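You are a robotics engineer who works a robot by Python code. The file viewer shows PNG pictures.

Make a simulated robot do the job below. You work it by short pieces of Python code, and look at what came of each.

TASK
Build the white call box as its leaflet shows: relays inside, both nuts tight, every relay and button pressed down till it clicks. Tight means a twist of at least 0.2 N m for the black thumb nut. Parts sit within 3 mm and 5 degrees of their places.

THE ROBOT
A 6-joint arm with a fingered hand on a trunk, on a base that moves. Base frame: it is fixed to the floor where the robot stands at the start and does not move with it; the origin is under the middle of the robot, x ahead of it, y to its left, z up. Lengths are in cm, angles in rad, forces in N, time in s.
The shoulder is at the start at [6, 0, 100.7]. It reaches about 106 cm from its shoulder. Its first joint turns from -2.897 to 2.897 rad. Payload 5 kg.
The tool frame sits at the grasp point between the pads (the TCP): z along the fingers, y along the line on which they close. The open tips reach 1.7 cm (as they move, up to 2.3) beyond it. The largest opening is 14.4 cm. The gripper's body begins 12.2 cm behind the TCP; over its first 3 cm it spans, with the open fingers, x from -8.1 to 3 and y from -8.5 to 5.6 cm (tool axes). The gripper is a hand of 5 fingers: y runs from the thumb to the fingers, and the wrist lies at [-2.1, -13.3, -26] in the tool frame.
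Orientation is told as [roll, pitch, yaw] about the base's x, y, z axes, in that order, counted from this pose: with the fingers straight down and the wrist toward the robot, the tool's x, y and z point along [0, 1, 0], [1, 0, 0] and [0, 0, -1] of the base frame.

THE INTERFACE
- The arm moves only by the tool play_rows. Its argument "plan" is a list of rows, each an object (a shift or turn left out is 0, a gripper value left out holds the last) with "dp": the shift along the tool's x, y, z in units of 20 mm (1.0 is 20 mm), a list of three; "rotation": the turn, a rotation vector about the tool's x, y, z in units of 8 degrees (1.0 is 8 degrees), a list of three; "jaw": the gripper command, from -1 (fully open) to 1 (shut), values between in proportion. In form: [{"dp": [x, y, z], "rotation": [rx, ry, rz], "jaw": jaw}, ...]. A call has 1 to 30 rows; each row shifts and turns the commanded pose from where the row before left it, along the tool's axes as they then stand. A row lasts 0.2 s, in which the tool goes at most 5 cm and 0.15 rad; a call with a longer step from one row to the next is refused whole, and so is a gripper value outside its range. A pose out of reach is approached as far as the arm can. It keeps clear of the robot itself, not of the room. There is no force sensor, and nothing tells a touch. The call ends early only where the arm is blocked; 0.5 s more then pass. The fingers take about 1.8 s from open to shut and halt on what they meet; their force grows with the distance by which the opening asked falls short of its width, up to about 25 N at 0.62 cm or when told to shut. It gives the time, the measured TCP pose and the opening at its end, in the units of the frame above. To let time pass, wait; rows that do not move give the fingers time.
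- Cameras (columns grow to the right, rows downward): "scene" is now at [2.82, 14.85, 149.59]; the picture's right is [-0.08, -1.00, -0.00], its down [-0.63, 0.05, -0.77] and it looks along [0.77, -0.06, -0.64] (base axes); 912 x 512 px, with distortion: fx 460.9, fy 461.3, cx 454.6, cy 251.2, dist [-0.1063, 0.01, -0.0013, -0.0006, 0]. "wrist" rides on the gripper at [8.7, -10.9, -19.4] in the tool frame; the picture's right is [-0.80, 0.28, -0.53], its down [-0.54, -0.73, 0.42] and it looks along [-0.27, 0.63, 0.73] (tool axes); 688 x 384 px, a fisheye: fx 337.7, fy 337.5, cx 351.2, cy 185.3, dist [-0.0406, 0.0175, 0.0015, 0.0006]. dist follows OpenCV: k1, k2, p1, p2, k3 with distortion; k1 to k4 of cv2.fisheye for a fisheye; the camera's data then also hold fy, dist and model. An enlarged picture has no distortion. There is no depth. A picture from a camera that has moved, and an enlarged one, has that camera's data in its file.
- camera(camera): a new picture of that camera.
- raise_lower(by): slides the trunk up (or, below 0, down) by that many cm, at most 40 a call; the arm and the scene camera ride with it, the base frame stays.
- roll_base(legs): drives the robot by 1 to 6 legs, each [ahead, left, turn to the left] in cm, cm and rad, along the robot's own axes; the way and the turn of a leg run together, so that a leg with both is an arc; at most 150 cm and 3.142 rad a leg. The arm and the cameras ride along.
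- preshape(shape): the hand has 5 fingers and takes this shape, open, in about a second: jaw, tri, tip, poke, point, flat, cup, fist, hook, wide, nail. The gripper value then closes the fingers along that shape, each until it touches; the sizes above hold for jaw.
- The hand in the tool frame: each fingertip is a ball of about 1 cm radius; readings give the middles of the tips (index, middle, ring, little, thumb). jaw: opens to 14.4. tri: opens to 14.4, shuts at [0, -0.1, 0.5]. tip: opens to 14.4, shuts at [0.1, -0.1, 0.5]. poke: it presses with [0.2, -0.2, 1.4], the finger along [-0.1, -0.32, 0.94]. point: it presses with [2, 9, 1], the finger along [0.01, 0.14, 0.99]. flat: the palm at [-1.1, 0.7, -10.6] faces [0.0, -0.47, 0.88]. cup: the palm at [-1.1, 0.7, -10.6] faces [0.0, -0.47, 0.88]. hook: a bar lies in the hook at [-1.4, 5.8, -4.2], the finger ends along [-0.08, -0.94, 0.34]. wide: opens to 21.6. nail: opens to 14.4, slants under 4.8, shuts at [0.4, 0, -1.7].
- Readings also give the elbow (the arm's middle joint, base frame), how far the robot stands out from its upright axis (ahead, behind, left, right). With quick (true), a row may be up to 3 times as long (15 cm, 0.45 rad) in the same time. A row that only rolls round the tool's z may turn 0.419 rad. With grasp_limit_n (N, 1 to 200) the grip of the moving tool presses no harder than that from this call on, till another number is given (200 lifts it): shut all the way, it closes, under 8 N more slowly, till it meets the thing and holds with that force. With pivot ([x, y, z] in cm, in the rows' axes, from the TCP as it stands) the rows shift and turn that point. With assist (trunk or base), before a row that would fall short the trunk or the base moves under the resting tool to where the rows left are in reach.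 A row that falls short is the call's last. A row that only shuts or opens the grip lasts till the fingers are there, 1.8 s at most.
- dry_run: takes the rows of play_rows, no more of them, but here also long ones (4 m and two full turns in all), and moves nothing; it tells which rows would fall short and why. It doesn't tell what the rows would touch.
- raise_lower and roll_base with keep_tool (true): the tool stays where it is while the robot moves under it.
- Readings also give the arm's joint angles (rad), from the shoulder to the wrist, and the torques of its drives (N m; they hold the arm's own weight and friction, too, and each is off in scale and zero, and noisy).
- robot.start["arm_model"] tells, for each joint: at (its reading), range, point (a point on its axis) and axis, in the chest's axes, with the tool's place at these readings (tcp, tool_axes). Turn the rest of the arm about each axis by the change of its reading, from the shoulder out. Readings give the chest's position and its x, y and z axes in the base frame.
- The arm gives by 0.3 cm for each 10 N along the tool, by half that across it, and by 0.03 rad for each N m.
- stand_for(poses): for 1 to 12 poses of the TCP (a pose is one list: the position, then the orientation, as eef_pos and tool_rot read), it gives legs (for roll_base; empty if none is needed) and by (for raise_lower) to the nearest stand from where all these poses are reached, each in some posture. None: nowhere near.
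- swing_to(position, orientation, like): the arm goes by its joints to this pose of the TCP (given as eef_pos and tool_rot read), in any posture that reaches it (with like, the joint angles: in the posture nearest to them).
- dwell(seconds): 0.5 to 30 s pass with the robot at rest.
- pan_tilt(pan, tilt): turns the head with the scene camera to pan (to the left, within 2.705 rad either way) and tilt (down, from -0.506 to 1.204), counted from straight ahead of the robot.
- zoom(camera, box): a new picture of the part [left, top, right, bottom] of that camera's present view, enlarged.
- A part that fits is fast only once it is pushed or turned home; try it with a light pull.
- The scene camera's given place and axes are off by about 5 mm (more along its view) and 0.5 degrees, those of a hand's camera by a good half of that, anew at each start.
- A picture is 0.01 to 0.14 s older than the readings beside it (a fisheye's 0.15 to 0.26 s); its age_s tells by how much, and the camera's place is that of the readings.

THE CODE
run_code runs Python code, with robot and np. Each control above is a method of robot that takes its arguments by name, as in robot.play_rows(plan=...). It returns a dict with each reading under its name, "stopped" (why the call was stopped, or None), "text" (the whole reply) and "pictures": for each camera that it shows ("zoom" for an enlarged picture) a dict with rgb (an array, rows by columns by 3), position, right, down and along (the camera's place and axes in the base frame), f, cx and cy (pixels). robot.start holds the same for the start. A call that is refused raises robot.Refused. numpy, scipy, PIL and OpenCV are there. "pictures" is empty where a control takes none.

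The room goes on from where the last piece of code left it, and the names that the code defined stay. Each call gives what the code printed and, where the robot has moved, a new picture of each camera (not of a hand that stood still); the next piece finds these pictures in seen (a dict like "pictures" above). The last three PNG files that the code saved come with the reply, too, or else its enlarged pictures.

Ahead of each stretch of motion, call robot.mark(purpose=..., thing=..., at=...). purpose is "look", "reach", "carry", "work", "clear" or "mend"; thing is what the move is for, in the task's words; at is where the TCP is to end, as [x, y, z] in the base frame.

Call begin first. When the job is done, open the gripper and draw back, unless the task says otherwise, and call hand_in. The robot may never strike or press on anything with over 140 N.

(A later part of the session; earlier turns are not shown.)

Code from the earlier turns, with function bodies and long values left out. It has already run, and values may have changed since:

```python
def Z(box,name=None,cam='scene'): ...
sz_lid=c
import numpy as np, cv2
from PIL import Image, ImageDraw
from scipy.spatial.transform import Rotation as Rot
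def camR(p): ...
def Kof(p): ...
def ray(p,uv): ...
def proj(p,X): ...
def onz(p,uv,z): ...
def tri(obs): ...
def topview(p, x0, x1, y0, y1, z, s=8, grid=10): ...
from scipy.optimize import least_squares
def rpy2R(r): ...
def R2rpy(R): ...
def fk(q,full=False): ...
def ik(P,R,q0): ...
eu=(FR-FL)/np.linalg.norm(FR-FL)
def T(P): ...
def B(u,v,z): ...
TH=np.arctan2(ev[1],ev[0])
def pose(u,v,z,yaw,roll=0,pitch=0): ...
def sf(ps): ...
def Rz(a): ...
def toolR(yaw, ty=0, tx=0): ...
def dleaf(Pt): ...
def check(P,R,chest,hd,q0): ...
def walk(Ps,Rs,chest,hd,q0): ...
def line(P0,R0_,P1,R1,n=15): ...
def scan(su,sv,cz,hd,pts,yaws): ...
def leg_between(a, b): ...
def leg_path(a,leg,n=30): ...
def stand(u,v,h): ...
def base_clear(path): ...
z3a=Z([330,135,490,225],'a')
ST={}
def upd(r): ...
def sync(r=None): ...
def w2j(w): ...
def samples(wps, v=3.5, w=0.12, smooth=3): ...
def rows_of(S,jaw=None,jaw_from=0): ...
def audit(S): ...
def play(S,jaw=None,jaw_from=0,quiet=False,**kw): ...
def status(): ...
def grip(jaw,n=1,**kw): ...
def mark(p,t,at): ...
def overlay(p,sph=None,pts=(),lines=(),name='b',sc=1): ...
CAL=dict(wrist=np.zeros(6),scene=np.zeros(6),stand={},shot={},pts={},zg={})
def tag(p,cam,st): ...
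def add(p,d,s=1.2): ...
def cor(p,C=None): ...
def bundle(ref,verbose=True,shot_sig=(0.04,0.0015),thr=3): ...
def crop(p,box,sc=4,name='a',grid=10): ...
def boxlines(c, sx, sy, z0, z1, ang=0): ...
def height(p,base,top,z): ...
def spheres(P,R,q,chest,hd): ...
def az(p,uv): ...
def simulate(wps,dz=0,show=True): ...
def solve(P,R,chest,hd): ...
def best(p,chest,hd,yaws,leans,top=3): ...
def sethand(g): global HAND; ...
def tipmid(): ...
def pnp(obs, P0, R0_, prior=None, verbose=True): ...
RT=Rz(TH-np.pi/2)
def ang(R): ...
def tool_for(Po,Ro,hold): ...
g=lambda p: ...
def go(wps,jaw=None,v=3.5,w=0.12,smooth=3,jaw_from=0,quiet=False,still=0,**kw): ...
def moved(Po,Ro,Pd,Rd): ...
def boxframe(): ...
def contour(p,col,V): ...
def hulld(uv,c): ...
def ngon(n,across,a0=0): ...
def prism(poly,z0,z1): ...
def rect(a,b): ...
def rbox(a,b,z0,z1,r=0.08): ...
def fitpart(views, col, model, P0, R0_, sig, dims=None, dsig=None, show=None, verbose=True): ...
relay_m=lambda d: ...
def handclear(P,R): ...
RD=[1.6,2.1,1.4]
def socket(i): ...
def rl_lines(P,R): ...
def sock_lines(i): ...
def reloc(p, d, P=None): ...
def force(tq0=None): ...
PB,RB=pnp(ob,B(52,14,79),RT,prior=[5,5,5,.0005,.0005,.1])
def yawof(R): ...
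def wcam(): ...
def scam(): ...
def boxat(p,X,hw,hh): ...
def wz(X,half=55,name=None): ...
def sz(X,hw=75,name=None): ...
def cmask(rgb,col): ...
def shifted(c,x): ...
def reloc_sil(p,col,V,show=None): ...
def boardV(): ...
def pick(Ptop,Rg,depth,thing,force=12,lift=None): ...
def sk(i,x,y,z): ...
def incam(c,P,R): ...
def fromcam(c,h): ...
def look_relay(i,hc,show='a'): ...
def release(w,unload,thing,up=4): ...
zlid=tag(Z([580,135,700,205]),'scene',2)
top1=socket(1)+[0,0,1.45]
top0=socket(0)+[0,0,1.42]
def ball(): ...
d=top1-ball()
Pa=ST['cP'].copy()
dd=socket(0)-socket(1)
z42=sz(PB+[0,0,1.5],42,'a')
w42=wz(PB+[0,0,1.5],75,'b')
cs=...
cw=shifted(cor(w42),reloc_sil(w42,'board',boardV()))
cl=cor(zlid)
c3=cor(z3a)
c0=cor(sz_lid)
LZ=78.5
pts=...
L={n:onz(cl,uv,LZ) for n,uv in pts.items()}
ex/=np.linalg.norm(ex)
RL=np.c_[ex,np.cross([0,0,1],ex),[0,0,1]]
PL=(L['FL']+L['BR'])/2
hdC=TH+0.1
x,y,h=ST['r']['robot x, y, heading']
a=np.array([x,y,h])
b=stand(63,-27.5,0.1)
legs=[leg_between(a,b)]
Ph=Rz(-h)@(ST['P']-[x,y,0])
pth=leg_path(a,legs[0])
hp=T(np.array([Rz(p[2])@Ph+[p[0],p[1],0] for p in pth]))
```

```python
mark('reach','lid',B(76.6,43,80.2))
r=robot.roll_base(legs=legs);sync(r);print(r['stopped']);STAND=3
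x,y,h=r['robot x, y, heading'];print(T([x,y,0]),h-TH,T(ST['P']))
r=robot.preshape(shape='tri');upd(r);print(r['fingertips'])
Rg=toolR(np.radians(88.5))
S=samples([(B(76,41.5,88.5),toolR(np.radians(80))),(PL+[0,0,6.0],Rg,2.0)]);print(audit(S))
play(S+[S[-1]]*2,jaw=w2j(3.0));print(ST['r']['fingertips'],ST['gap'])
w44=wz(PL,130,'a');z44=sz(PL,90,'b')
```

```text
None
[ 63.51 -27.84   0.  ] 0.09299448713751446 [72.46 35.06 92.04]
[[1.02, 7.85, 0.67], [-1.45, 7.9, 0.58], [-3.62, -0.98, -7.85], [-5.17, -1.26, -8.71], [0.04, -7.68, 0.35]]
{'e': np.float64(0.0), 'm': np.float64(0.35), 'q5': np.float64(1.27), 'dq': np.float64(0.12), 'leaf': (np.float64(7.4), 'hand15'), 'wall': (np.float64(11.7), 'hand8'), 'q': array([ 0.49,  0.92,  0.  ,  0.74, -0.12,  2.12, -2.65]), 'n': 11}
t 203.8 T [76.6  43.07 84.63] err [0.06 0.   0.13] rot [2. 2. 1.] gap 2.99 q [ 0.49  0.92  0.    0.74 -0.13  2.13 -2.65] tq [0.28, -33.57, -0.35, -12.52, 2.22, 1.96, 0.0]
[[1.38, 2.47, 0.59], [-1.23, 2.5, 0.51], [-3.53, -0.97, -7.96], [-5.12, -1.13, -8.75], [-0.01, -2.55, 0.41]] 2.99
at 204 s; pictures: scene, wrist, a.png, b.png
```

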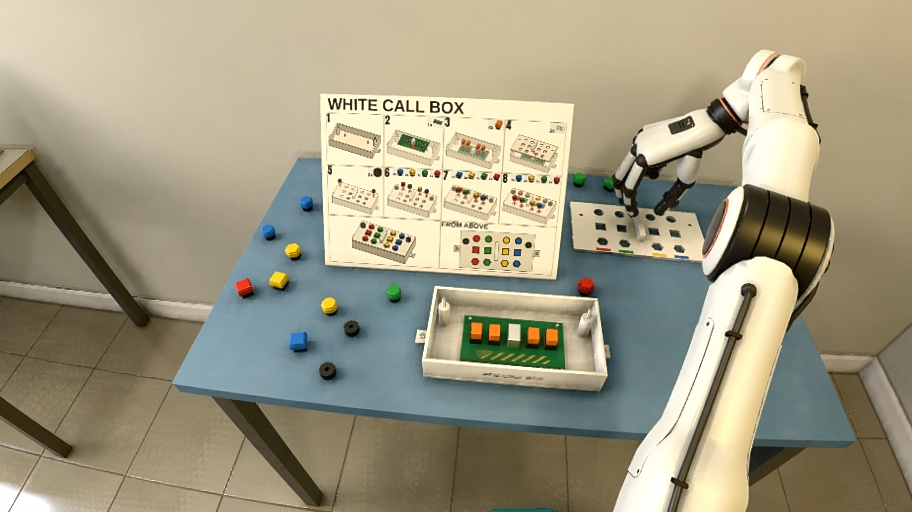

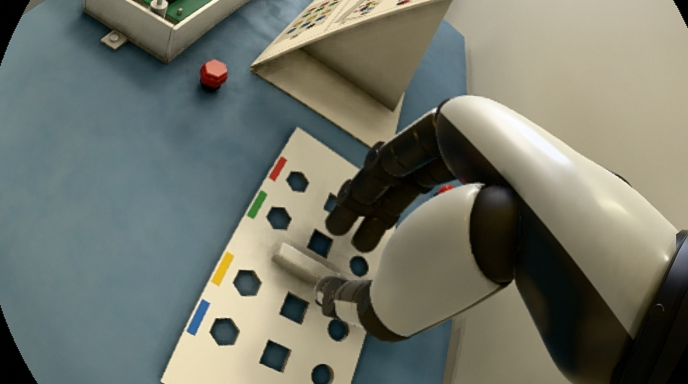

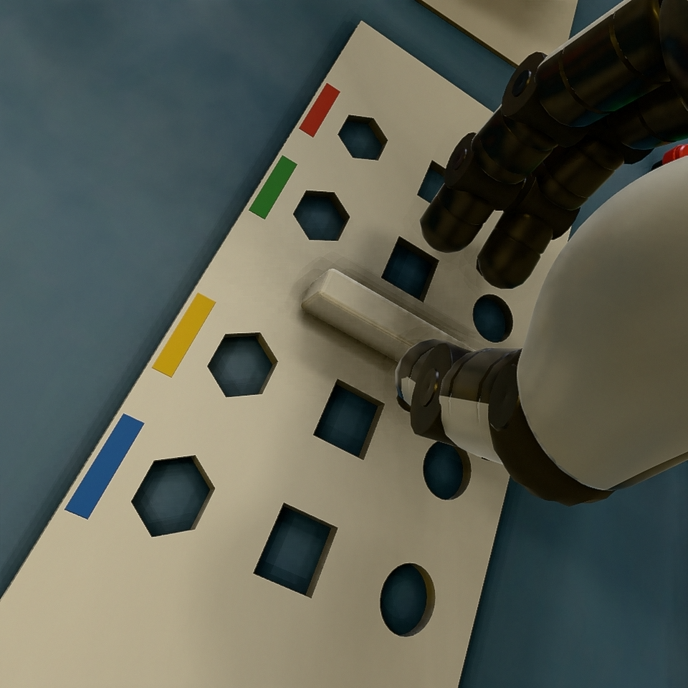

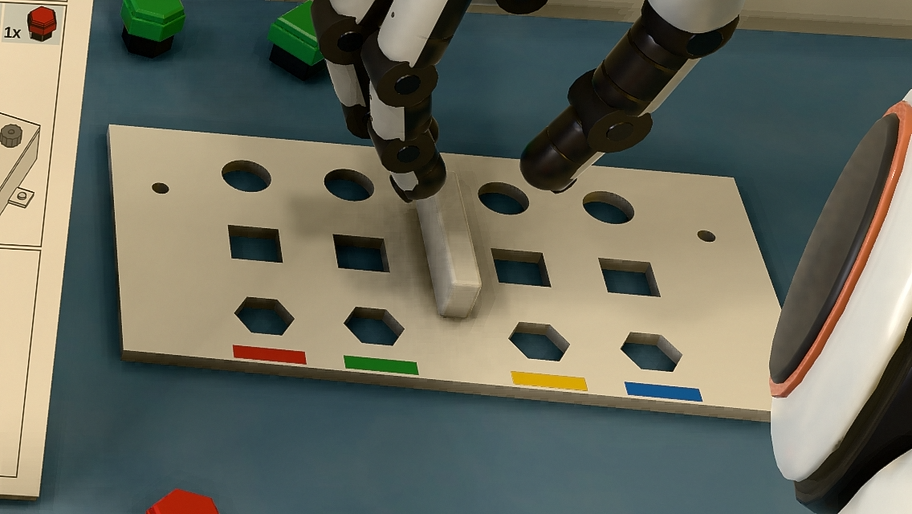

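```python
src8=r'''
COLX=[-7.5,-3.2,3.2,7.5];ROWY=dict(r=4.3,s=0.,h=-4.3)
LD=dict(r=2.08,s=2.08,h=2.1,W=26.4,H=14.0,sx=11.2,sy=3.05,sd=0.72,lx=1.4,ly0=-6.6,ly1=-5.9)
def poly_pts(poly,step=0.25,trim=0.15):
    P=[];N=[]
    for a,b in zip(poly,np.roll(poly,-1,0)):
        L=np.linalg.norm(b-a);n=max(2,int((L-2*trim)/step)+1);d=(b-a)/L
        for t in np.linspace(trim,L-trim,n): P.append(a+d*t);N.append([d[1],-d[0]])   # outward for ccw
    return np.array(P),np.array(N)
def circ_pts(r,n=24):
    a=np.arange(n)*2*np.pi/n;N=np.c_[np.cos(a),np.sin(a)];return r*N,N
def lid_edges(skip=()):
    E=[]   # (points, normals pointing onto the lid's white surface, name)
    for k,y in ROWY.items():
        for i,x in enumerate(COLX):
            if (k,i) in skip: continue
            P,N=circ_pts(LD['r']/2) if k=='r' else poly_pts(rect(LD['s'],LD['s'])) if k=='s' else poly_pts(ngon(6,LD['h'],np.pi/6),0.3)
            E.append((P+[x,y],N,(k,i)))
    for i,x in enumerate(COLX):
        P,N=poly_pts(rect(2*LD['lx'],LD['ly1']-LD['ly0']),0.3);E.append((P+[x,(LD['ly0']+LD['ly1'])/2],N,('l',i)))
    return E
from scipy.ndimage import map_coordinates
def find_edges(c,PL,RL,E,rng):
    im=cv2.GaussianBlur(c['rgb'].astype(np.float32).min(2),(0,0),0.8);H,W=im.shape
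    P=np.concatenate([e[0] for e in E]);N=np.concatenate([e[1] for e in E]);ids=np.concatenate([[j]*len(e[0]) for j,e in enumerate(E)])
    X=PL+np.c_[P,np.zeros(len(P))]@RL.T;Tn=np.c_[-N[:,1],N[:,0],np.zeros(len(N))]@RL.T;Nn=np.c_[N,np.zeros(len(N))]@RL.T
    uv=proj(c,X);t=proj(c,X+0.05*Tn)-uv;t/=np.linalg.norm(t,axis=1,keepdims=True);n=np.c_[t[:,1],-t[:,0]]
    n*=np.sign(((proj(c,X+0.05*Nn)-uv)*n).sum(1))[:,None]
    ok=(uv[:,0]>rng+5)&(uv[:,0]<W-rng-5)&(uv[:,1]>rng+5)&(uv[:,1]<H-rng-5)&((X-c['position'])@c['along']>1)
    s=np.arange(-rng-3,rng+3.01,0.5);out=[]
    for i in np.where(ok)[0]:
        q=uv[i]+s[:,None]*n[i];pr=np.mean([map_coordinates(im,[q[:,1]+k*t[i,1],q[:,0]+k*t[i,0]],order=1) for k in(-1,0,1)],0)
        g=np.gradient(pr)*2;g[:5]=0;g[-5:]=0;m=g.max()
        if m<3.0 or pr[-6:].mean()<55: continue
        pk=[j for j in range(1,len(g)-1) if g[j]>=g[j-1] and g[j]>g[j+1] and g[j]>max(0.4*m,2.5)]
        if not pk: continue
        j=pk[-1];den=g[j-1]-2*g[j]+g[j+1];o=s[j]+(0.25*(g[j-1]-g[j+1])/den if den<0 else 0)
        out.append((np.r_[P[i],0],uv[i]+o*n[i],n[i],ids[i]))
    return out
def lid_res(c,PL,RL,M):
    X=PL+np.array([m[0] for m in M])@RL.T;return ((proj(c,X)-np.array([m[1] for m in M]))*np.array([m[2] for m in M])).sum(1)
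def lid_show(c,PL,RL,M,name,sc=1.0):
    im=c['rgb'].copy();d=lid_res(c,PL,RL,M)
    for m,e in zip(M,d): cv2.circle(im,(int(m[1][0]*16),int(m[1][1]*16)),20,(255,0,255) if abs(e)<1.5 else (255,0,0),-1,cv2.LINE_AA,4)
    Image.fromarray(im).save(name+'.png')
def fit_lid(cs,PL,RL,sig,skip=(),show=None,rngs=(14,6,3),verbose=True):
    E=lid_edges(skip);x=np.zeros(6);sig=np.array(sig,float)
    pose=lambda x:(PL+x[:3],Rot.from_rotvec(x[3:]).as_matrix()@RL)
    for rng in rngs:
        Ms=[find_edges(c,*pose(x),E,rng) for c in cs]
        s=least_squares(lambda x:np.r_[np.concatenate([lid_res(c,*pose(x),M) for c,M in zip(cs,Ms) if M]),2*x/sig],x,loss='cauchy',f_scale=max(rng/5,0.7),x_scale=np.minimum(sig,.1));x=s.x
    P,R=pose(x)
    if verbose: print('lid',T(P),ang(R),[(int((abs(lid_res(c,P,R,M))<1).sum()),len(M),round(float(np.median(abs(lid_res(c,P,R,M)))),2)) for c,M in zip(cs,Ms) if M])
    if show:
        for c,M,n in zip(cs,Ms,show): lid_show(c,P,R,M,n)
    return P,R,Ms
def reloc_lid(p,PL,RL,skip=(),show=None,rngs=(14,6,3),x0=None,verbose=True,wide=1):
    c=cor(p);E=lid_edges(skip);x=np.zeros(6) if x0 is None else x0.copy();sg=wide*(np.r_[[.1]*3,[.005]*3] if p['cam']=='wrist' else np.r_[[.2]*3,[.003]*3])
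    for rng in rngs:
        M=find_edges(shifted(c,x),PL,RL,E,rng)
        if len(M)<12: print('reloc_lid: too few edges',p['cam']);return None
        x=least_squares(lambda x:np.r_[lid_res(shifted(c,x),PL,RL,M),2*x/sg],x,loss='cauchy',f_scale=max(rng/5,0.7),x_scale=sg).x
    d=lid_res(shifted(c,x),PL,RL,M)
    if verbose: print('reloc_lid',p['cam'],x[:3],np.round(x[3:]*1000,1),'inl',int((abs(d)<1).sum()),'/',len(d),'med',round(float(np.median(abs(d))),2))
    if show: lid_show(shifted(c,x),PL,RL,M,show)
    return x
'''
open('lib8.py','w').write(src8);exec(src8)
cw=cor(w44);cs=cor(z44)
LM=dict(FL=(-13.2,-7,0),BL=(-13.2,7,0),BR=(13.2,7,0),holeL=(-11.2,3.05,0),holeR=(11.2,3.05,0),s3a=(6.46,1.04,0),s3c=(8.54,-1.04,0),s2a=(2.16,1.04,0),s2d=(2.16,-1.04,0),s1d=(-4.24,-1.04,0),s3d=(6.46,-1.04,0))
Pw,Rw=pnp([(cw,LM[n],uv) for n,uv in dict(FL=(361,21),s3a=(337,527),s3c=(254,572),s3d=(285,503),s2a=(384,403),s2d=(338,379),s1d=(400,236)).items()],PL,RL,prior=[2,2,.2,.003,.003,.1]);print(T(Pw),ang(Rw))
Ps,Rs=pnp([(cs,LM[n],uv) for n,uv in dict(FL=(123,350),BL=(108,124),BR=(734,177),holeL=(160,188),holeR=(706,236)).items()],PL,RL,prior=[2,2,.01,.003,.003,.1]);print(T(Ps),ang(Rs))
for n,uv in dict(a=(124,414),b=(144,423),c=(87,519),d=(65,509),e=(198,293),f=(216,302),g=(171,377),h=(152,368)).items(): print(n,(Rw.T@(onz(cw,uv,Pw[2])-Pw))[:2],end='')
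```

```text
pnp rms 0.64 sd [0.02 0.03 0.07] [0.17 0.17 0.14]
[76.56 43.2  78.38] [-0.02  0.04 -1.67]
pnp rms 0.34 sd [0.03 0.02 0.01] [0.13 0.14 0.12]
[76.51 42.92 78.5 ] [ 0.04  0.03 -1.53]
a [ 6.13 -6.85]b [ 6.12 -6.2 ]c [ 8.92 -6.2 ]d [ 8.9  -6.87]e [ 1.82 -6.86]f [ 1.8  -6.18]g [ 4.6 -6.2]h [ 4.61 -6.86]
at 204 s; pictures: none, as the robot has not moved
```

```python
LD.update(lx=1.4,ly0=-6.86,ly1=-6.2)
P1,R1_,Ms=fit_lid([cw],Pw,Rw,[1,1,.5,.02,.02,.1],show='a')
P2,R2_,Ms2=fit_lid([cs],Ps,Rs,[1,1,.02,.003,.003,.1],show='b')
E=lid_edges()
for c,P,R,M in ((cw,P1,R1_,Ms[0]),(cs,P2,R2_,Ms2[0])):
    d=lid_res(c,P,R,M);ids=np.array([m[3] for m in M])
    print({E[j][2]:round(float(np.median(d[ids==j])),1) for j in range(len(E)) if (ids==j).sum()>5})
```

```text
lid [76.57 43.17 78.42] [-0.    0.21 -1.65] [(354, 366, 0.2)]
lid [76.54 43.04 78.43] [ 0.02  0.07 -1.55] [(394, 394, 0.16)]
{('r', 1): 0.1, ('r', 2): 0.1, ('r', 3): 0.0, ('s', 0): -0.0, ('s', 1): 0.2, ('s', 2): 0.1, ('s', 3): 0.1, ('h', 0): 0.5, ('h', 1): 0.4, ('h', 2): 0.5, ('h', 3): 0.7, ('l', 0): -0.1, ('l', 1): -0.2, ('l', 2): -0.1, ('l', 3): -0.1}
{('r', 0): 0.1, ('r', 1): 0.1, ('r', 2): 0.1, ('r', 3): 0.1, ('s', 0): 0.1, ('s', 1): 0.1, ('s', 2): 0.1, ('s', 3): 0.1, ('h', 0): 0.4, ('h', 1): 0.4, ('h', 2): 0.4, ('h', 3): 0.3, ('l', 0): -0.6, ('l', 1): -0.6, ('l', 2): -0.5, ('l', 3): -0.0}
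at 204 s; pictures: a.png, b.png
```

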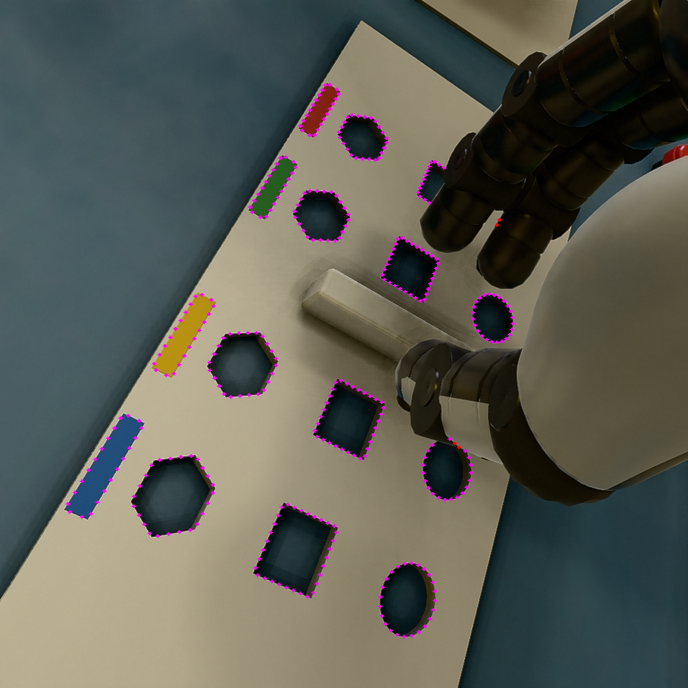

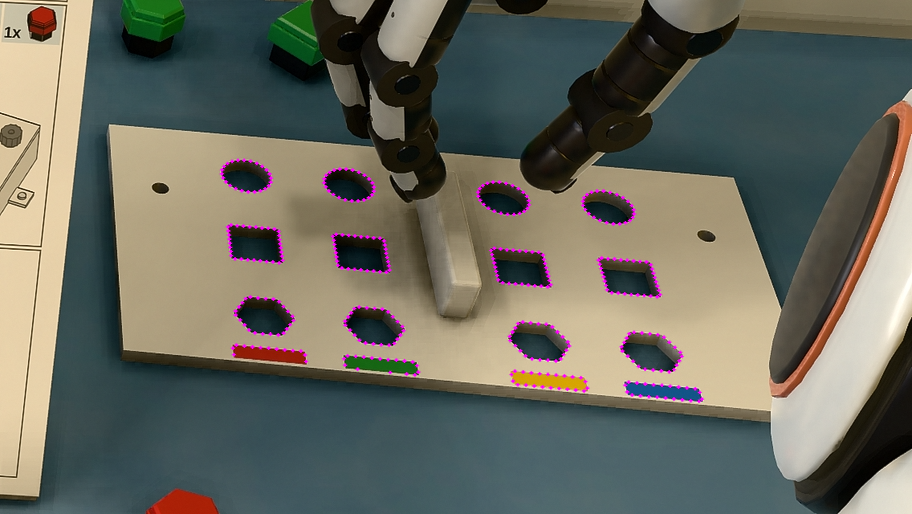

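```python
LD['h']=2.08
z45=sz(PB+[0,0,2],110,'a')
PL=(P1+P2)/2;RL=RT@Rz(np.radians(-1.6))
Rg=toolR(np.radians(88.4));sync()
Pg=PL+[0,0,1.3]-Rg@np.array([0.03,-0.03,0.5])
mark('reach','lid',Pg)
go([(Pg+[0,0,2],Rg,1.3),(Pg,Rg,1.0)])
grip(1.0,n=2,grasp_limit_n=22);status();print(ST['r']['fingertips'])
mark('carry','lid',B(52,14.2,84.9))
go([(ST['cP']+[0,0,3.0],None,0.9)],still=2)
w46=wz(PL+[0,0,3],130);z46=sz(PL+[0,0,3],90)
Ph,Rh,_=fit_lid([cor(w46)],PL+[0,0,3],RL,[1,1,.5,.05,.05,.1],show='b',rngs=(20,8,3))
```

```text
t 205.1 T [76.47 43.1  80.38] err [-0.05  0.04  0.15] rot [3. 4. 1.] gap 3.02 q [ 0.49  0.93  0.    0.82 -0.07  2.01 -2.64] tq [1.01, -30.52, -0.26, -11.54, 1.57, 1.24, -0.19]
grip gap 0.96 tips [1.12, 1.3, 0.48] [0.02, -1.5, 0.29] None
t 206.6 T [76.48 43.11 80.35] err [-0.04  0.03  0.12] rot [2. 2. 3.] gap 0.96 q [ 0.49  0.93  0.    0.82 -0.07  2.01 -2.64] tq [0.26, -30.84, -0.26, -12.06, 1.72, 1.57, -0.15]
[[1.12, 1.3, 0.48], [-1.24, 1.22, 0.46], [-3.46, -0.98, -8.27], [-5.01, -1.07, -9.21], [0.02, -1.5, 0.29]]
t 208.6 T [76.53 43.14 83.02] err [ 0.01 -0.   -0.21] rot [2. 2. 1.] gap 0.77 q [ 0.49  0.92  0.    0.77 -0.1   2.08 -2.65] tq [0.17, -33.99, -0.16, -13.49, 2.36, 2.22, -0.02]
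lid [76.69 43.09 81.23] [ 0.19 -0.36 -2.31] [(256, 285, 0.17)]
at 209 s; pictures: scene, wrist, a.png, b.png
```

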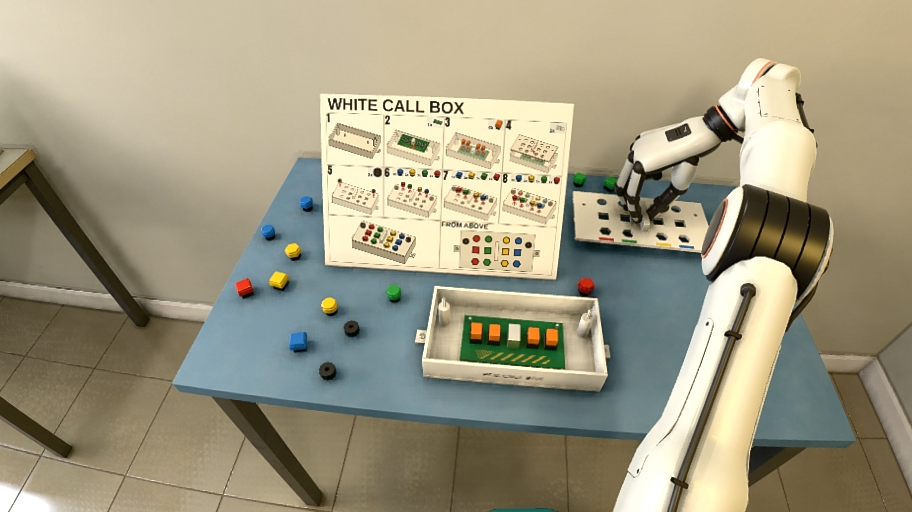

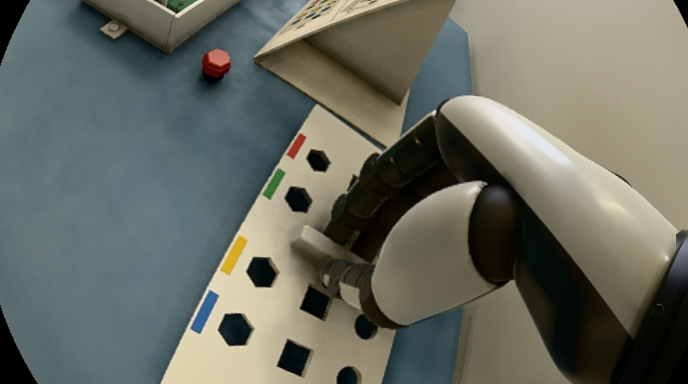

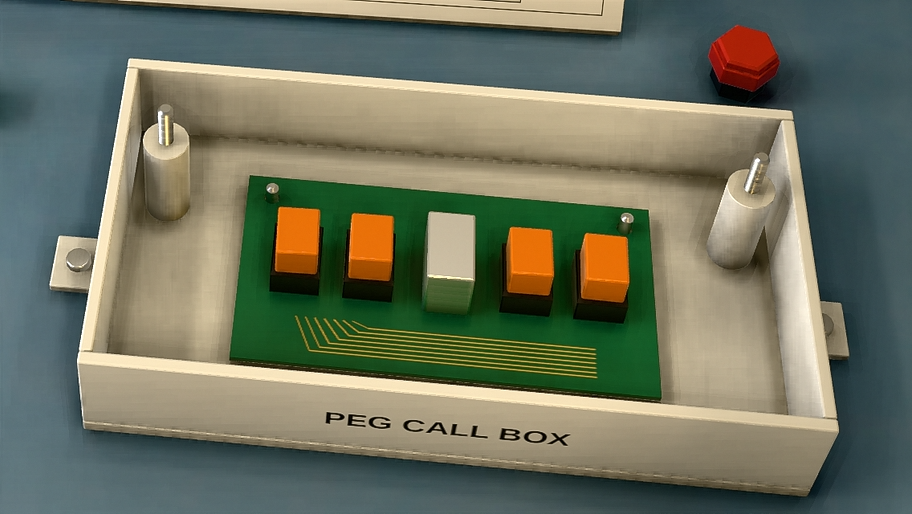

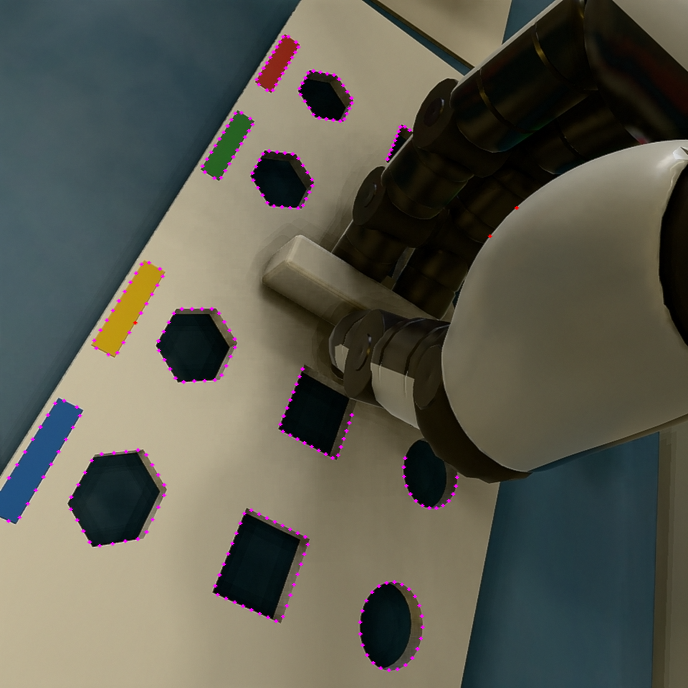

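```python
pts=CAL['pts']
cb=(pts['boxBLt']+pts['boxBRt']+pts['boxFLt']+pts['boxFRt'])/4;_,Rbox=boxframe()
XM={n:Rbox.T@(pts[n]-cb) for n in 'boxBLt boxBRt boxFLt boxFRt studL studR pegL pegR screwL'.split()}
for n in XM: print(n,XM[n],end='; ')
print()
XM.update(boxBLt=np.array([-13.19,6.97,0]),boxBRt=np.array([13.19,6.97,0]),boxFLt=np.array([-13.19,-6.97,0]),boxFRt=np.array([13.19,-6.97,0]))
d=dict(boxBLt=(128,59),boxBRt=(792,112),boxFLt=(78,357),boxFRt=(838,428),studL=(166,108),studR=(763,157),pegL=(272,186),pegR=(627,216),screwL=(77,258))
PX,RX=pnp([(cor(z45),XM[n],uv) for n,uv in d.items()],cb,Rbox,prior=[2,2,.05,.002,.002,.1]);print('box',T(PX),ang(RX),'before',T(cb),ang(Rbox))
for n,uv in d.items(): print(n,proj(cor(z45),PX+RX@XM[n])-uv,end='; ')
hold=(ST['R'].T@(Ph-ST['P']),ST['R'].T@Rh)
Pt,Rt=tool_for(PX+[0,0,0.5+2.0+1.0],RX,hold)
wps=[(B(76.5,38,88.5),ST['cR']),(B(75.5,22,91),Rt),(B(66,15,91),Rt),(Pt+[0,0,2.8]+1.5*eu,Rt),(Pt,Rt,1.2)]
S=samples(wps,v=3);print();print(audit(S))
cor4=np.array([[x,y,-.5] for x in(-13.2,-7,0) for y in (-7,0,7)])
print('lid-leaflet',min(dleaf(T(p+(cor4@hold[1].T+hold[0])@r.T)).min() for p,r in S))
mark('carry','lid',Pt-[0,0,3])
play(S+[S[-1]]*3)
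w47=wz(PX+[0,0,3],150,'a');z47=sz(PX+[0,0,2],115,'b')
```

```text
boxBLt [-13.17   6.98  -0.  ]; boxBRt [13.23  6.95 -0.01]; boxFLt [-13.23  -6.95   0.01]; boxFRt [13.16 -6.97  0.  ]; studL [-11.21   3.02   2.  ]; studR [11.23  3.03  2.01]; pegL [-7.01  3.22 -2.78]; pegR [ 7.02  3.22 -2.78]; screwL [-14.41   0.04  -4.13]; 
pnp rms 1.12 sd [0.04 0.02 0.05] [0.11 0.13 0.11]
box [52.05 14.21 82.57] [-0.13  0.06  0.31] before [51.94 14.23 82.64] [0.  0.  0.3]
boxBLt [ 0.74 -1.23]; boxBRt [-0.28 -1.54]; boxFLt [-1.5   3.05]; boxFRt [0.88 1.66]; studL [-1.02 -0.64]; studR [-0.38 -1.38]; pegL [0.04 0.69]; pegR [0.38 0.55]; screwL [ 1.06 -1.26]; 
{'e': np.float64(0.0), 'm': np.float64(0.18), 'q5': np.float64(1.53), 'dq': np.float64(0.12), 'leaf': (np.float64(10.1), 'hand15'), 'wall': (np.float64(12.1), 'hand8'), 'q': array([ 0.17, -0.12,  0.  ,  2.13,  0.24,  1.53, -2.36]), 'n': 21}
lid-leaflet 3.1297610972771426
t 213.5 T [51.71 14.21 87.74] err [-0.12  0.16 -0.11] rot [-4. -1. -4.] gap 0.66 q [ 0.17 -0.12  0.    2.13  0.24  1.52 -2.35] tq [0.42, -13.89, -0.19, -13.06, 2.38, 1.92, -0.04]
at 214 s; pictures: scene, wrist, a.png, b.png
```

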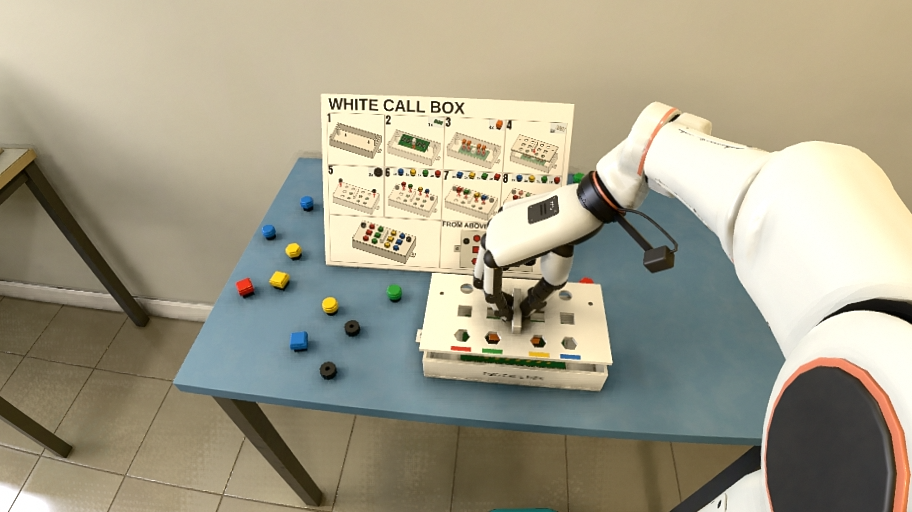

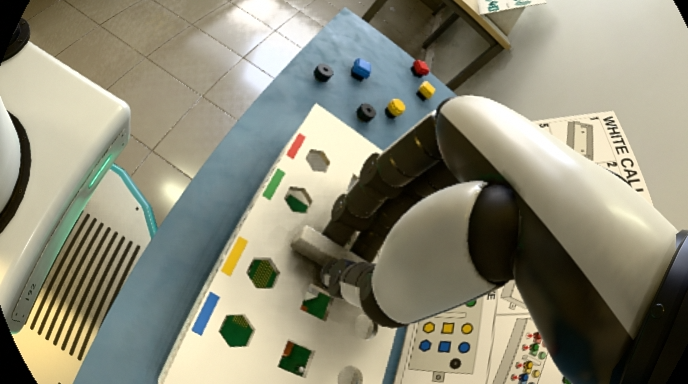

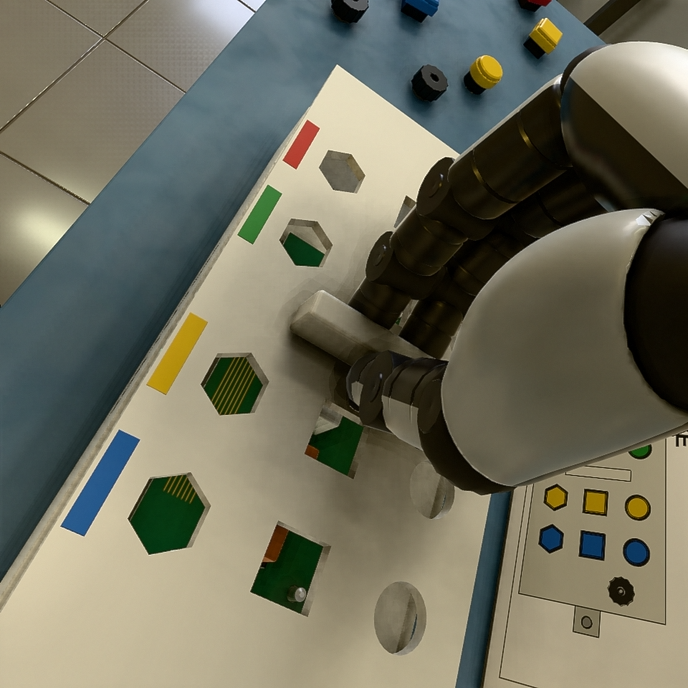

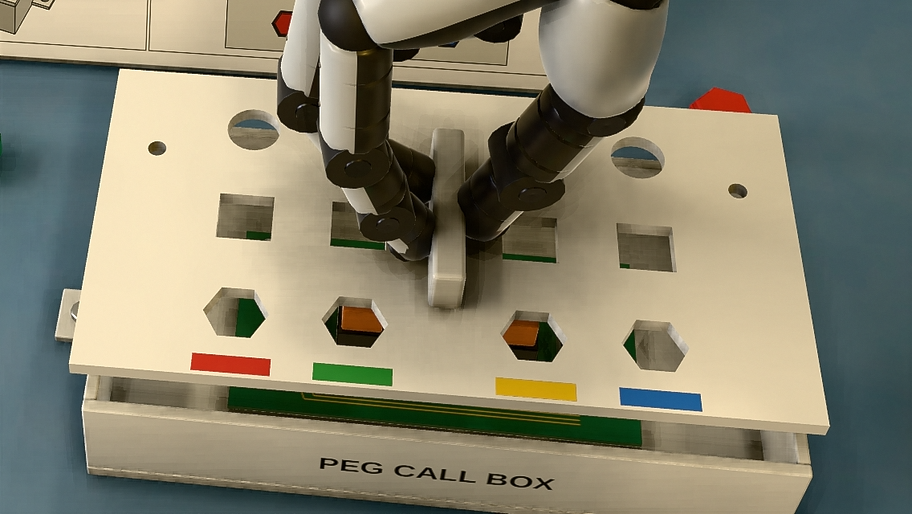

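```python
import os,glob
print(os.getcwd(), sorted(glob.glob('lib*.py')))
import re
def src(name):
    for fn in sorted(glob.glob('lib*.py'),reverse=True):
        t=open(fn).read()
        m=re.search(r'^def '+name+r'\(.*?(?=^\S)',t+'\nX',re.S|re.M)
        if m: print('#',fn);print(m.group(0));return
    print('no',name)
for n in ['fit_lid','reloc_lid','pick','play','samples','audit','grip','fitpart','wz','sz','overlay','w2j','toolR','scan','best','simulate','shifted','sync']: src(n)
```

```text
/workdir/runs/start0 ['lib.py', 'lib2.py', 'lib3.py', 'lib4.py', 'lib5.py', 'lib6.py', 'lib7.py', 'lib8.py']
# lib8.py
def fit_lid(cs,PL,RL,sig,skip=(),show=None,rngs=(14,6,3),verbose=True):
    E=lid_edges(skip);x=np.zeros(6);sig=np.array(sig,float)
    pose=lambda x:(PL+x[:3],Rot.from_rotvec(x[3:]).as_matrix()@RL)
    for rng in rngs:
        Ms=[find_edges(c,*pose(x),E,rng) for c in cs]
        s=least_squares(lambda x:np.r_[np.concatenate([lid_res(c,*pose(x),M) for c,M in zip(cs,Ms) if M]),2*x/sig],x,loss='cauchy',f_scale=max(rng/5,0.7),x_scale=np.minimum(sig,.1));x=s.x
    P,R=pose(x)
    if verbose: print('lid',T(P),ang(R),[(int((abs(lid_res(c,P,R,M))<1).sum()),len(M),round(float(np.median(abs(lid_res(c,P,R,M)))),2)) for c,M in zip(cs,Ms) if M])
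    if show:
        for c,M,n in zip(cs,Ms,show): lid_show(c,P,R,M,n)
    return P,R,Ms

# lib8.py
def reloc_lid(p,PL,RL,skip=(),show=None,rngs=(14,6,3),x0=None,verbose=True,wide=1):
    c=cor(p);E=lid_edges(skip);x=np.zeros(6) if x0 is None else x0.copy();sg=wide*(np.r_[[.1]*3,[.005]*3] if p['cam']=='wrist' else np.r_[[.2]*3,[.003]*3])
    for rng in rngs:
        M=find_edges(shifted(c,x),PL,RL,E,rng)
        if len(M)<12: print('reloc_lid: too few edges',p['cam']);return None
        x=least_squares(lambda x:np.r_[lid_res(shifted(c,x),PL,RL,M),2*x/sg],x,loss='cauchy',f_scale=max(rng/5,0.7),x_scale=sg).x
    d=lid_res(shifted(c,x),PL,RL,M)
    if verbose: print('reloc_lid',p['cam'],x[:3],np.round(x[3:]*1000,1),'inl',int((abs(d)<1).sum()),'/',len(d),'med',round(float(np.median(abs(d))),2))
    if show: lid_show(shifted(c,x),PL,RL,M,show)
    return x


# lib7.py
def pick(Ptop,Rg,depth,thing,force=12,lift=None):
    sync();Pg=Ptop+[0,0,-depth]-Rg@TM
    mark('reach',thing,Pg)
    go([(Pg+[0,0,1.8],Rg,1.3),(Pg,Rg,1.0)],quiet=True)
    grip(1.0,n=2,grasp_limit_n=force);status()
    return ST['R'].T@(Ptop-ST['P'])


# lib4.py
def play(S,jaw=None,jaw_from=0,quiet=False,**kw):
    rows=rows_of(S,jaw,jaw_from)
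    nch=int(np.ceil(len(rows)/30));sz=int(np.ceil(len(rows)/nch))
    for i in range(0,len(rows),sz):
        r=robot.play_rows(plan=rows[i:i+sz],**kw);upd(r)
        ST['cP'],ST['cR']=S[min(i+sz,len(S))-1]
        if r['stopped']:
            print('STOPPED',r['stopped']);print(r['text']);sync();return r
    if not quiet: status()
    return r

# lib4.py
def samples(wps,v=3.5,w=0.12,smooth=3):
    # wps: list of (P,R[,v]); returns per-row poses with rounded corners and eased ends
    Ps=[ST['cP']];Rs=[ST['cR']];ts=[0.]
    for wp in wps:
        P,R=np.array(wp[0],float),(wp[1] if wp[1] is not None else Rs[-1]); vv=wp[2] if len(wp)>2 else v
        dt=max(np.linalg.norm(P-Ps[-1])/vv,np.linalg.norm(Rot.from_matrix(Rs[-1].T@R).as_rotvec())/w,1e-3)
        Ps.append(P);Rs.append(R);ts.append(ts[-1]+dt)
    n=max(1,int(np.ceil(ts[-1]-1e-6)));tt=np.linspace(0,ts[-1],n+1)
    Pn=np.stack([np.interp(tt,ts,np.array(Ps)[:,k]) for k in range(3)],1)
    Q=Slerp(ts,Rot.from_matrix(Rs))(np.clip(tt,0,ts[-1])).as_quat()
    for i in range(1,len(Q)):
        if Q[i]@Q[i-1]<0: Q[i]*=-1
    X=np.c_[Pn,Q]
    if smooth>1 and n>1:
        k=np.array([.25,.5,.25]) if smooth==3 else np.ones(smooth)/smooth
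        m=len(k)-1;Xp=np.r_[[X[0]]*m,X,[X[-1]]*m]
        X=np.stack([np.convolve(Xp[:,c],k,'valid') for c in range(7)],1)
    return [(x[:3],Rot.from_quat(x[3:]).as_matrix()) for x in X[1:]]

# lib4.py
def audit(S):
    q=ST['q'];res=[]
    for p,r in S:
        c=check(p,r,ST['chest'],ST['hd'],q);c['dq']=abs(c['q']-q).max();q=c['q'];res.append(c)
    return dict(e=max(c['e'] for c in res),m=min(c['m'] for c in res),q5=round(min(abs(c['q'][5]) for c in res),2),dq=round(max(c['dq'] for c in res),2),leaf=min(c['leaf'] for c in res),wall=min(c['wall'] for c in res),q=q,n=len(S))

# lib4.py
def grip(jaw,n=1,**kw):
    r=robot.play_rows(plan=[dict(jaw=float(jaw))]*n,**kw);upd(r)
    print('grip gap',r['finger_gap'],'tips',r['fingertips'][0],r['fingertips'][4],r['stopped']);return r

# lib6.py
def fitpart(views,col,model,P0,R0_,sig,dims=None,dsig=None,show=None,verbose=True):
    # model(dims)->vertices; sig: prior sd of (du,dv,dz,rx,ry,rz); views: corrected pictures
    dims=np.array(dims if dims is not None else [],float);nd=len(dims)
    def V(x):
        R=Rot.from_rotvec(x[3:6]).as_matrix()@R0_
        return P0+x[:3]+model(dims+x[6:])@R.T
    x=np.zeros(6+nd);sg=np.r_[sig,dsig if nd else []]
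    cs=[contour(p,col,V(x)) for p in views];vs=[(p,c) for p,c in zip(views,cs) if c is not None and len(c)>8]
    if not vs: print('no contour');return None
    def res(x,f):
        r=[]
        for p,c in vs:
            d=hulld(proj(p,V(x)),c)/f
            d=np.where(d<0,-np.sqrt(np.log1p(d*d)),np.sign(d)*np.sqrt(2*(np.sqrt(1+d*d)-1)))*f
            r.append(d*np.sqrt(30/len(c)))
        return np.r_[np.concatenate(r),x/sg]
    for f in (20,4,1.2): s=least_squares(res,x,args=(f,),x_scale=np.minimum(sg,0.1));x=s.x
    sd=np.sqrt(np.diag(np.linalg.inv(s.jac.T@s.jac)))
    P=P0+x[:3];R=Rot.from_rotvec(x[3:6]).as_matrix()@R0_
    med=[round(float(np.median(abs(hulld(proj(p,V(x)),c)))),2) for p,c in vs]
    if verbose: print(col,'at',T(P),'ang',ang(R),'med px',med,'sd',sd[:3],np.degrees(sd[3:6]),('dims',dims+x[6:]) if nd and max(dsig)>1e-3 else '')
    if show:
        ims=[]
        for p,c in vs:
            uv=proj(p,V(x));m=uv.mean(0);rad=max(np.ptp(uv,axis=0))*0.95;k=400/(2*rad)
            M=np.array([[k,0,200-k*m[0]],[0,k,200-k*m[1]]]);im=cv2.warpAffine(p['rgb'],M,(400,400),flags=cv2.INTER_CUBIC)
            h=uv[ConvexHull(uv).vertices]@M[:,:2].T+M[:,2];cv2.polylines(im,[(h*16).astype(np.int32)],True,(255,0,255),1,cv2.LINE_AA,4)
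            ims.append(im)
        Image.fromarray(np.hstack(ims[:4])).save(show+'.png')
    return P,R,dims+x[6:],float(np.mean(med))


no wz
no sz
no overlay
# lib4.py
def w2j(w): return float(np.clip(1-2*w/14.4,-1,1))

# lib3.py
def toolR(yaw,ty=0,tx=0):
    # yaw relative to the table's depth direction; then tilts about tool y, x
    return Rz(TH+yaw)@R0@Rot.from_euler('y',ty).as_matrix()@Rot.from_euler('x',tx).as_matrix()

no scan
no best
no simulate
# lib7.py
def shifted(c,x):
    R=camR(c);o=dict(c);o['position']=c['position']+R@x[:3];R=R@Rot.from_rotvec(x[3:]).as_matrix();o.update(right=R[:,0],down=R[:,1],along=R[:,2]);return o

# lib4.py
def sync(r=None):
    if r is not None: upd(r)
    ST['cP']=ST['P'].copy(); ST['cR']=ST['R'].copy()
at 214 s; pictures: none, as the robot has not moved
```

```python
print(XM)
print(w47.keys(), w47['rgb'].shape, z47['rgb'].shape)
Image.fromarray(w47['rgb']).save('a.png');Image.fromarray(z47['rgb']).save('b.png')
```

```text
# lib8.py
# lib8.py
# lib8.py
# lib4.py
# lib3.py
# lib5.py
# lib5.py
{'boxBLt': array([-13.19,   6.97,   0.  ]), 'boxBRt': array([13.19,  6.97,  0.  ]), 'boxFLt': array([-13.19,  -6.97,   0.  ]), 'boxFRt': array([13.19, -6.97,  0.  ]), 'studL': array([-11.21,   3.02,   2.  ]), 'studR': array([11.23,  3.03,  2.01]), 'pegL': array([-7.01,  3.22, -2.78]), 'pegR': array([ 7.02,  3.22, -2.78]), 'screwL': array([-14.41,   0.04,  -4.13])}
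dict_keys(['position', 'right', 'down', 'along', 'f', 'cx', 'cy', 'age_s', 'rgb', 'cam', 'st', 'shot']) (688, 688, 3) (514, 912, 3)
at 214 s; pictures: a.png, b.png
```

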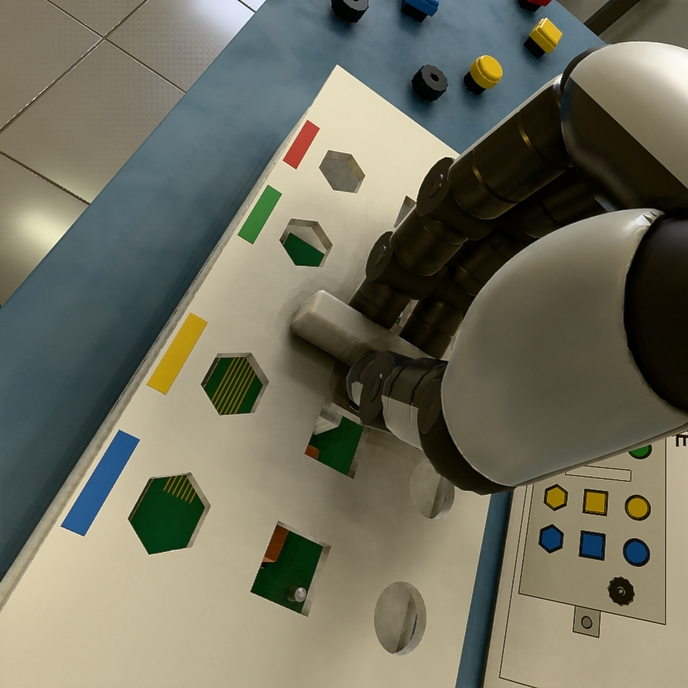

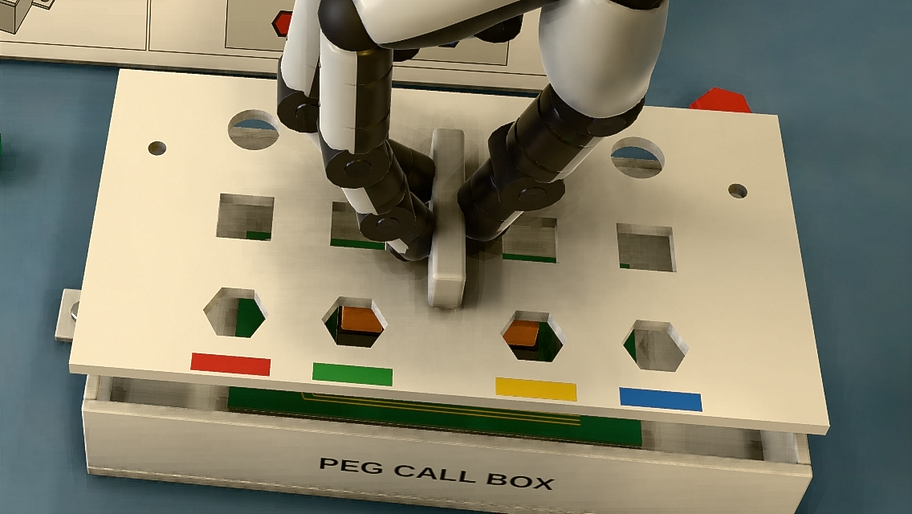

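```python
W=lambda m:PX+RX@np.array(m,float)
cz=cor(z47);cw=cor(w47)
for k,m in XM.items(): print(k,proj(cz,W(m)),proj(cw,W(m)))
PLh=ST['P']+ST['R']@hold[0];RLh=ST['R']@hold[1];print(T(PLh),ang(RLh))
P1,R1,Ms=fit_lid([cz],PLh,RLh,[.5,.5,.5,.03,.03,.03],show=['a'])
P2,R2,Ms=fit_lid([cw],PLh,RLh,[.5,.5,.5,.03,.03,.03],show=['b'])
P3,R3,Ms=fit_lid([cz,cw],PLh,RLh,[.5,.5,.5,.03,.03,.03])
z48=sz(W(XM['boxFLt']),20,None);z49=sz(W(XM['boxFRt']),20,None)
ims=[overlay(cor(z),pts=[W(m) for m in XM.values()],name=None) for z in (z48,z49)]
Image.fromarray(np.vstack(ims)).save('c.png')
```

```text
boxBLt [131.12 117.99] [504.94 241.92]
boxBRt [766.99 168.84] [359.96 845.07]
boxFLt [ 81.31 407.49] [310.78 104.51]
boxFRt [812.5  474.53] [-64.4 702.1]
studL [166.06 165.4 ] [467.35 215.67]
studR [739.23 211.95] [307.64 743.52]
pegL [268.55 241.7 ] [401.   309.26]
pegR [609.38 270.5 ] [302.3  590.19]
screwL [ 82.45 308.78] [383.24 194.99]
[51.87 14.15 85.95] [-0.14 -0.18  0.1 ]
lid [51.75 14.13 85.89] [-0.27 -0.09  0.74] [(279, 333, 0.18)]
lid [51.91 14.17 85.9 ] [-0.35 -0.07  0.67] [(244, 276, 0.17)]
lid [51.77 14.2  85.78] [-0.08 -0.14  0.7 ] [(264, 332, 0.29), (181, 271, 0.62)]
at 214 s; pictures: a.png, b.png, c.png
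```

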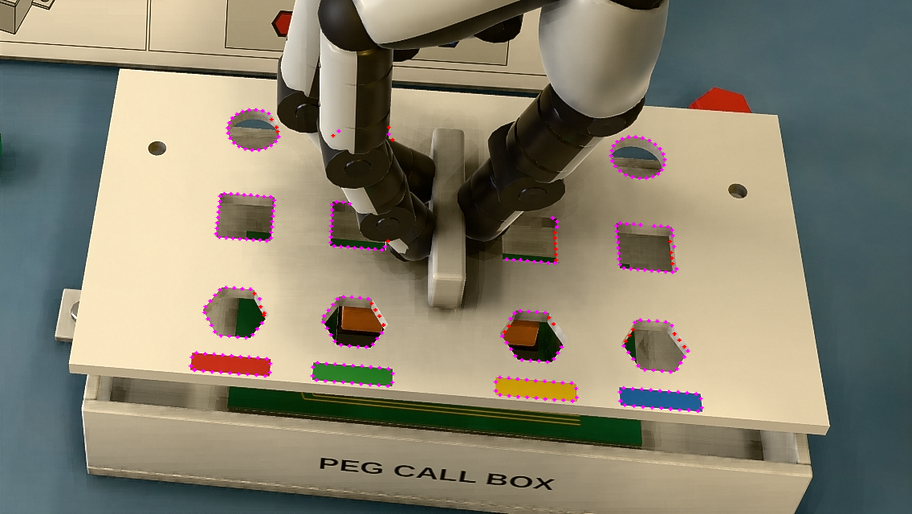

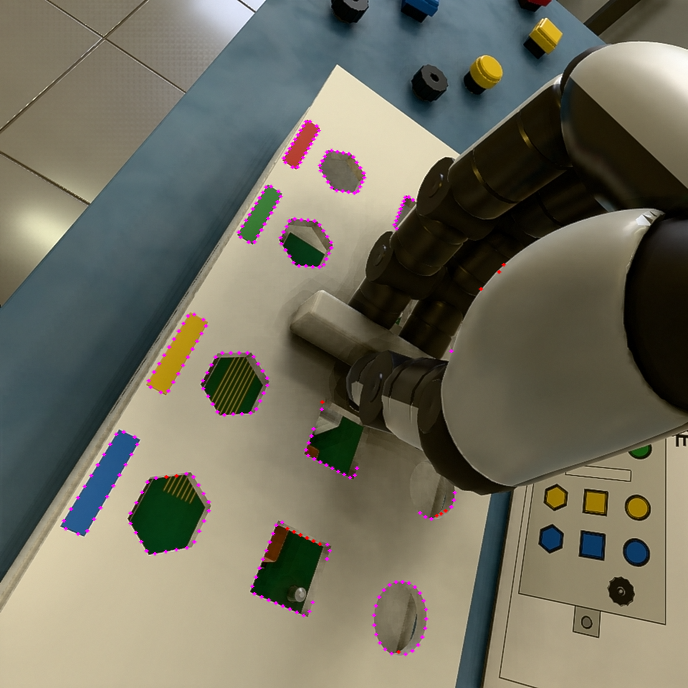

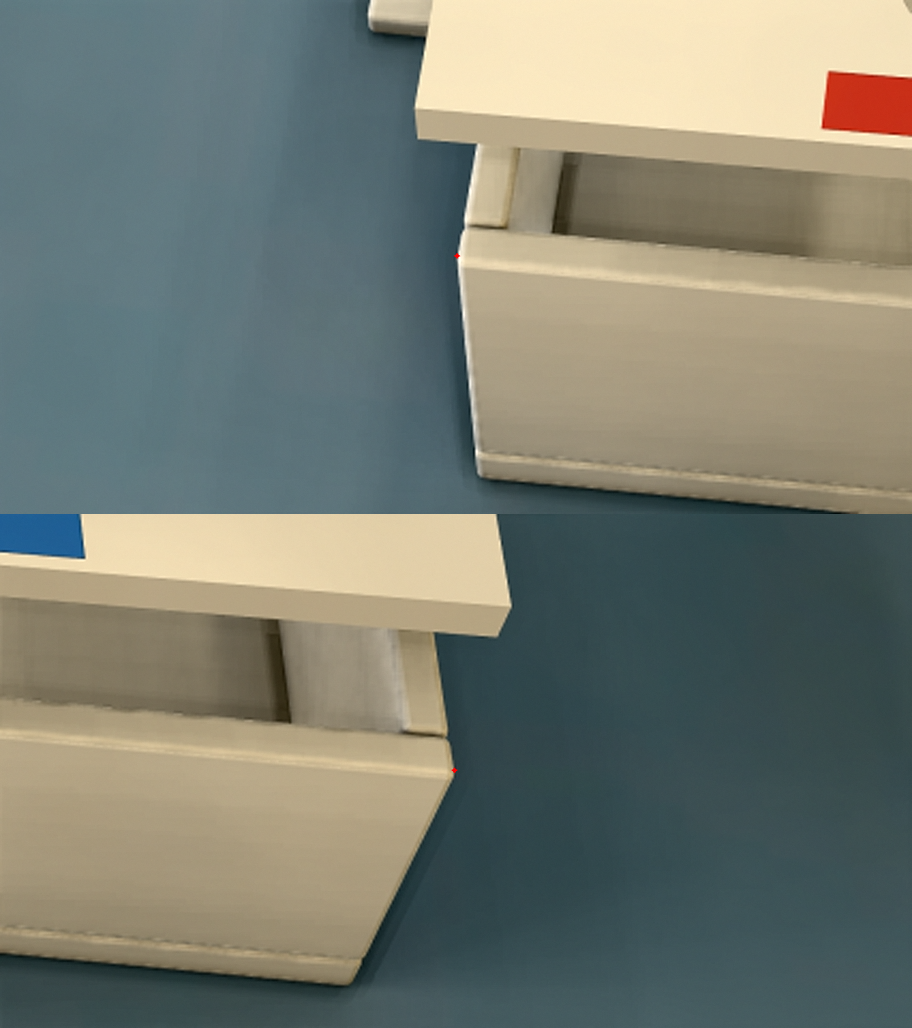

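```python
w48=wz(W(XM['pegR']),16,None)
a=overlay(cor(w48),pts=[W(XM['pegR'])],name='a')
print(proj(cor(w48),W(XM['pegR'])))
z50=sz(P1+R1@np.array([-11.2,3.05,0]),12,None);z51=sz(P1+R1@np.array([11.2,3.05,0]),12,None)
ims=[overlay(cor(z),pts=[W(XM['studL']),W(XM['studR']),P1+R1@np.array([-11.2,3.05,0]),P1+R1@np.array([11.2,3.05,0])],name=None) for z in (z50,z51)]
Image.fromarray(np.vstack(ims)).save('b.png')
```

```text
[348.57 336.56]
at 214 s; pictures: a.png, b.png
```

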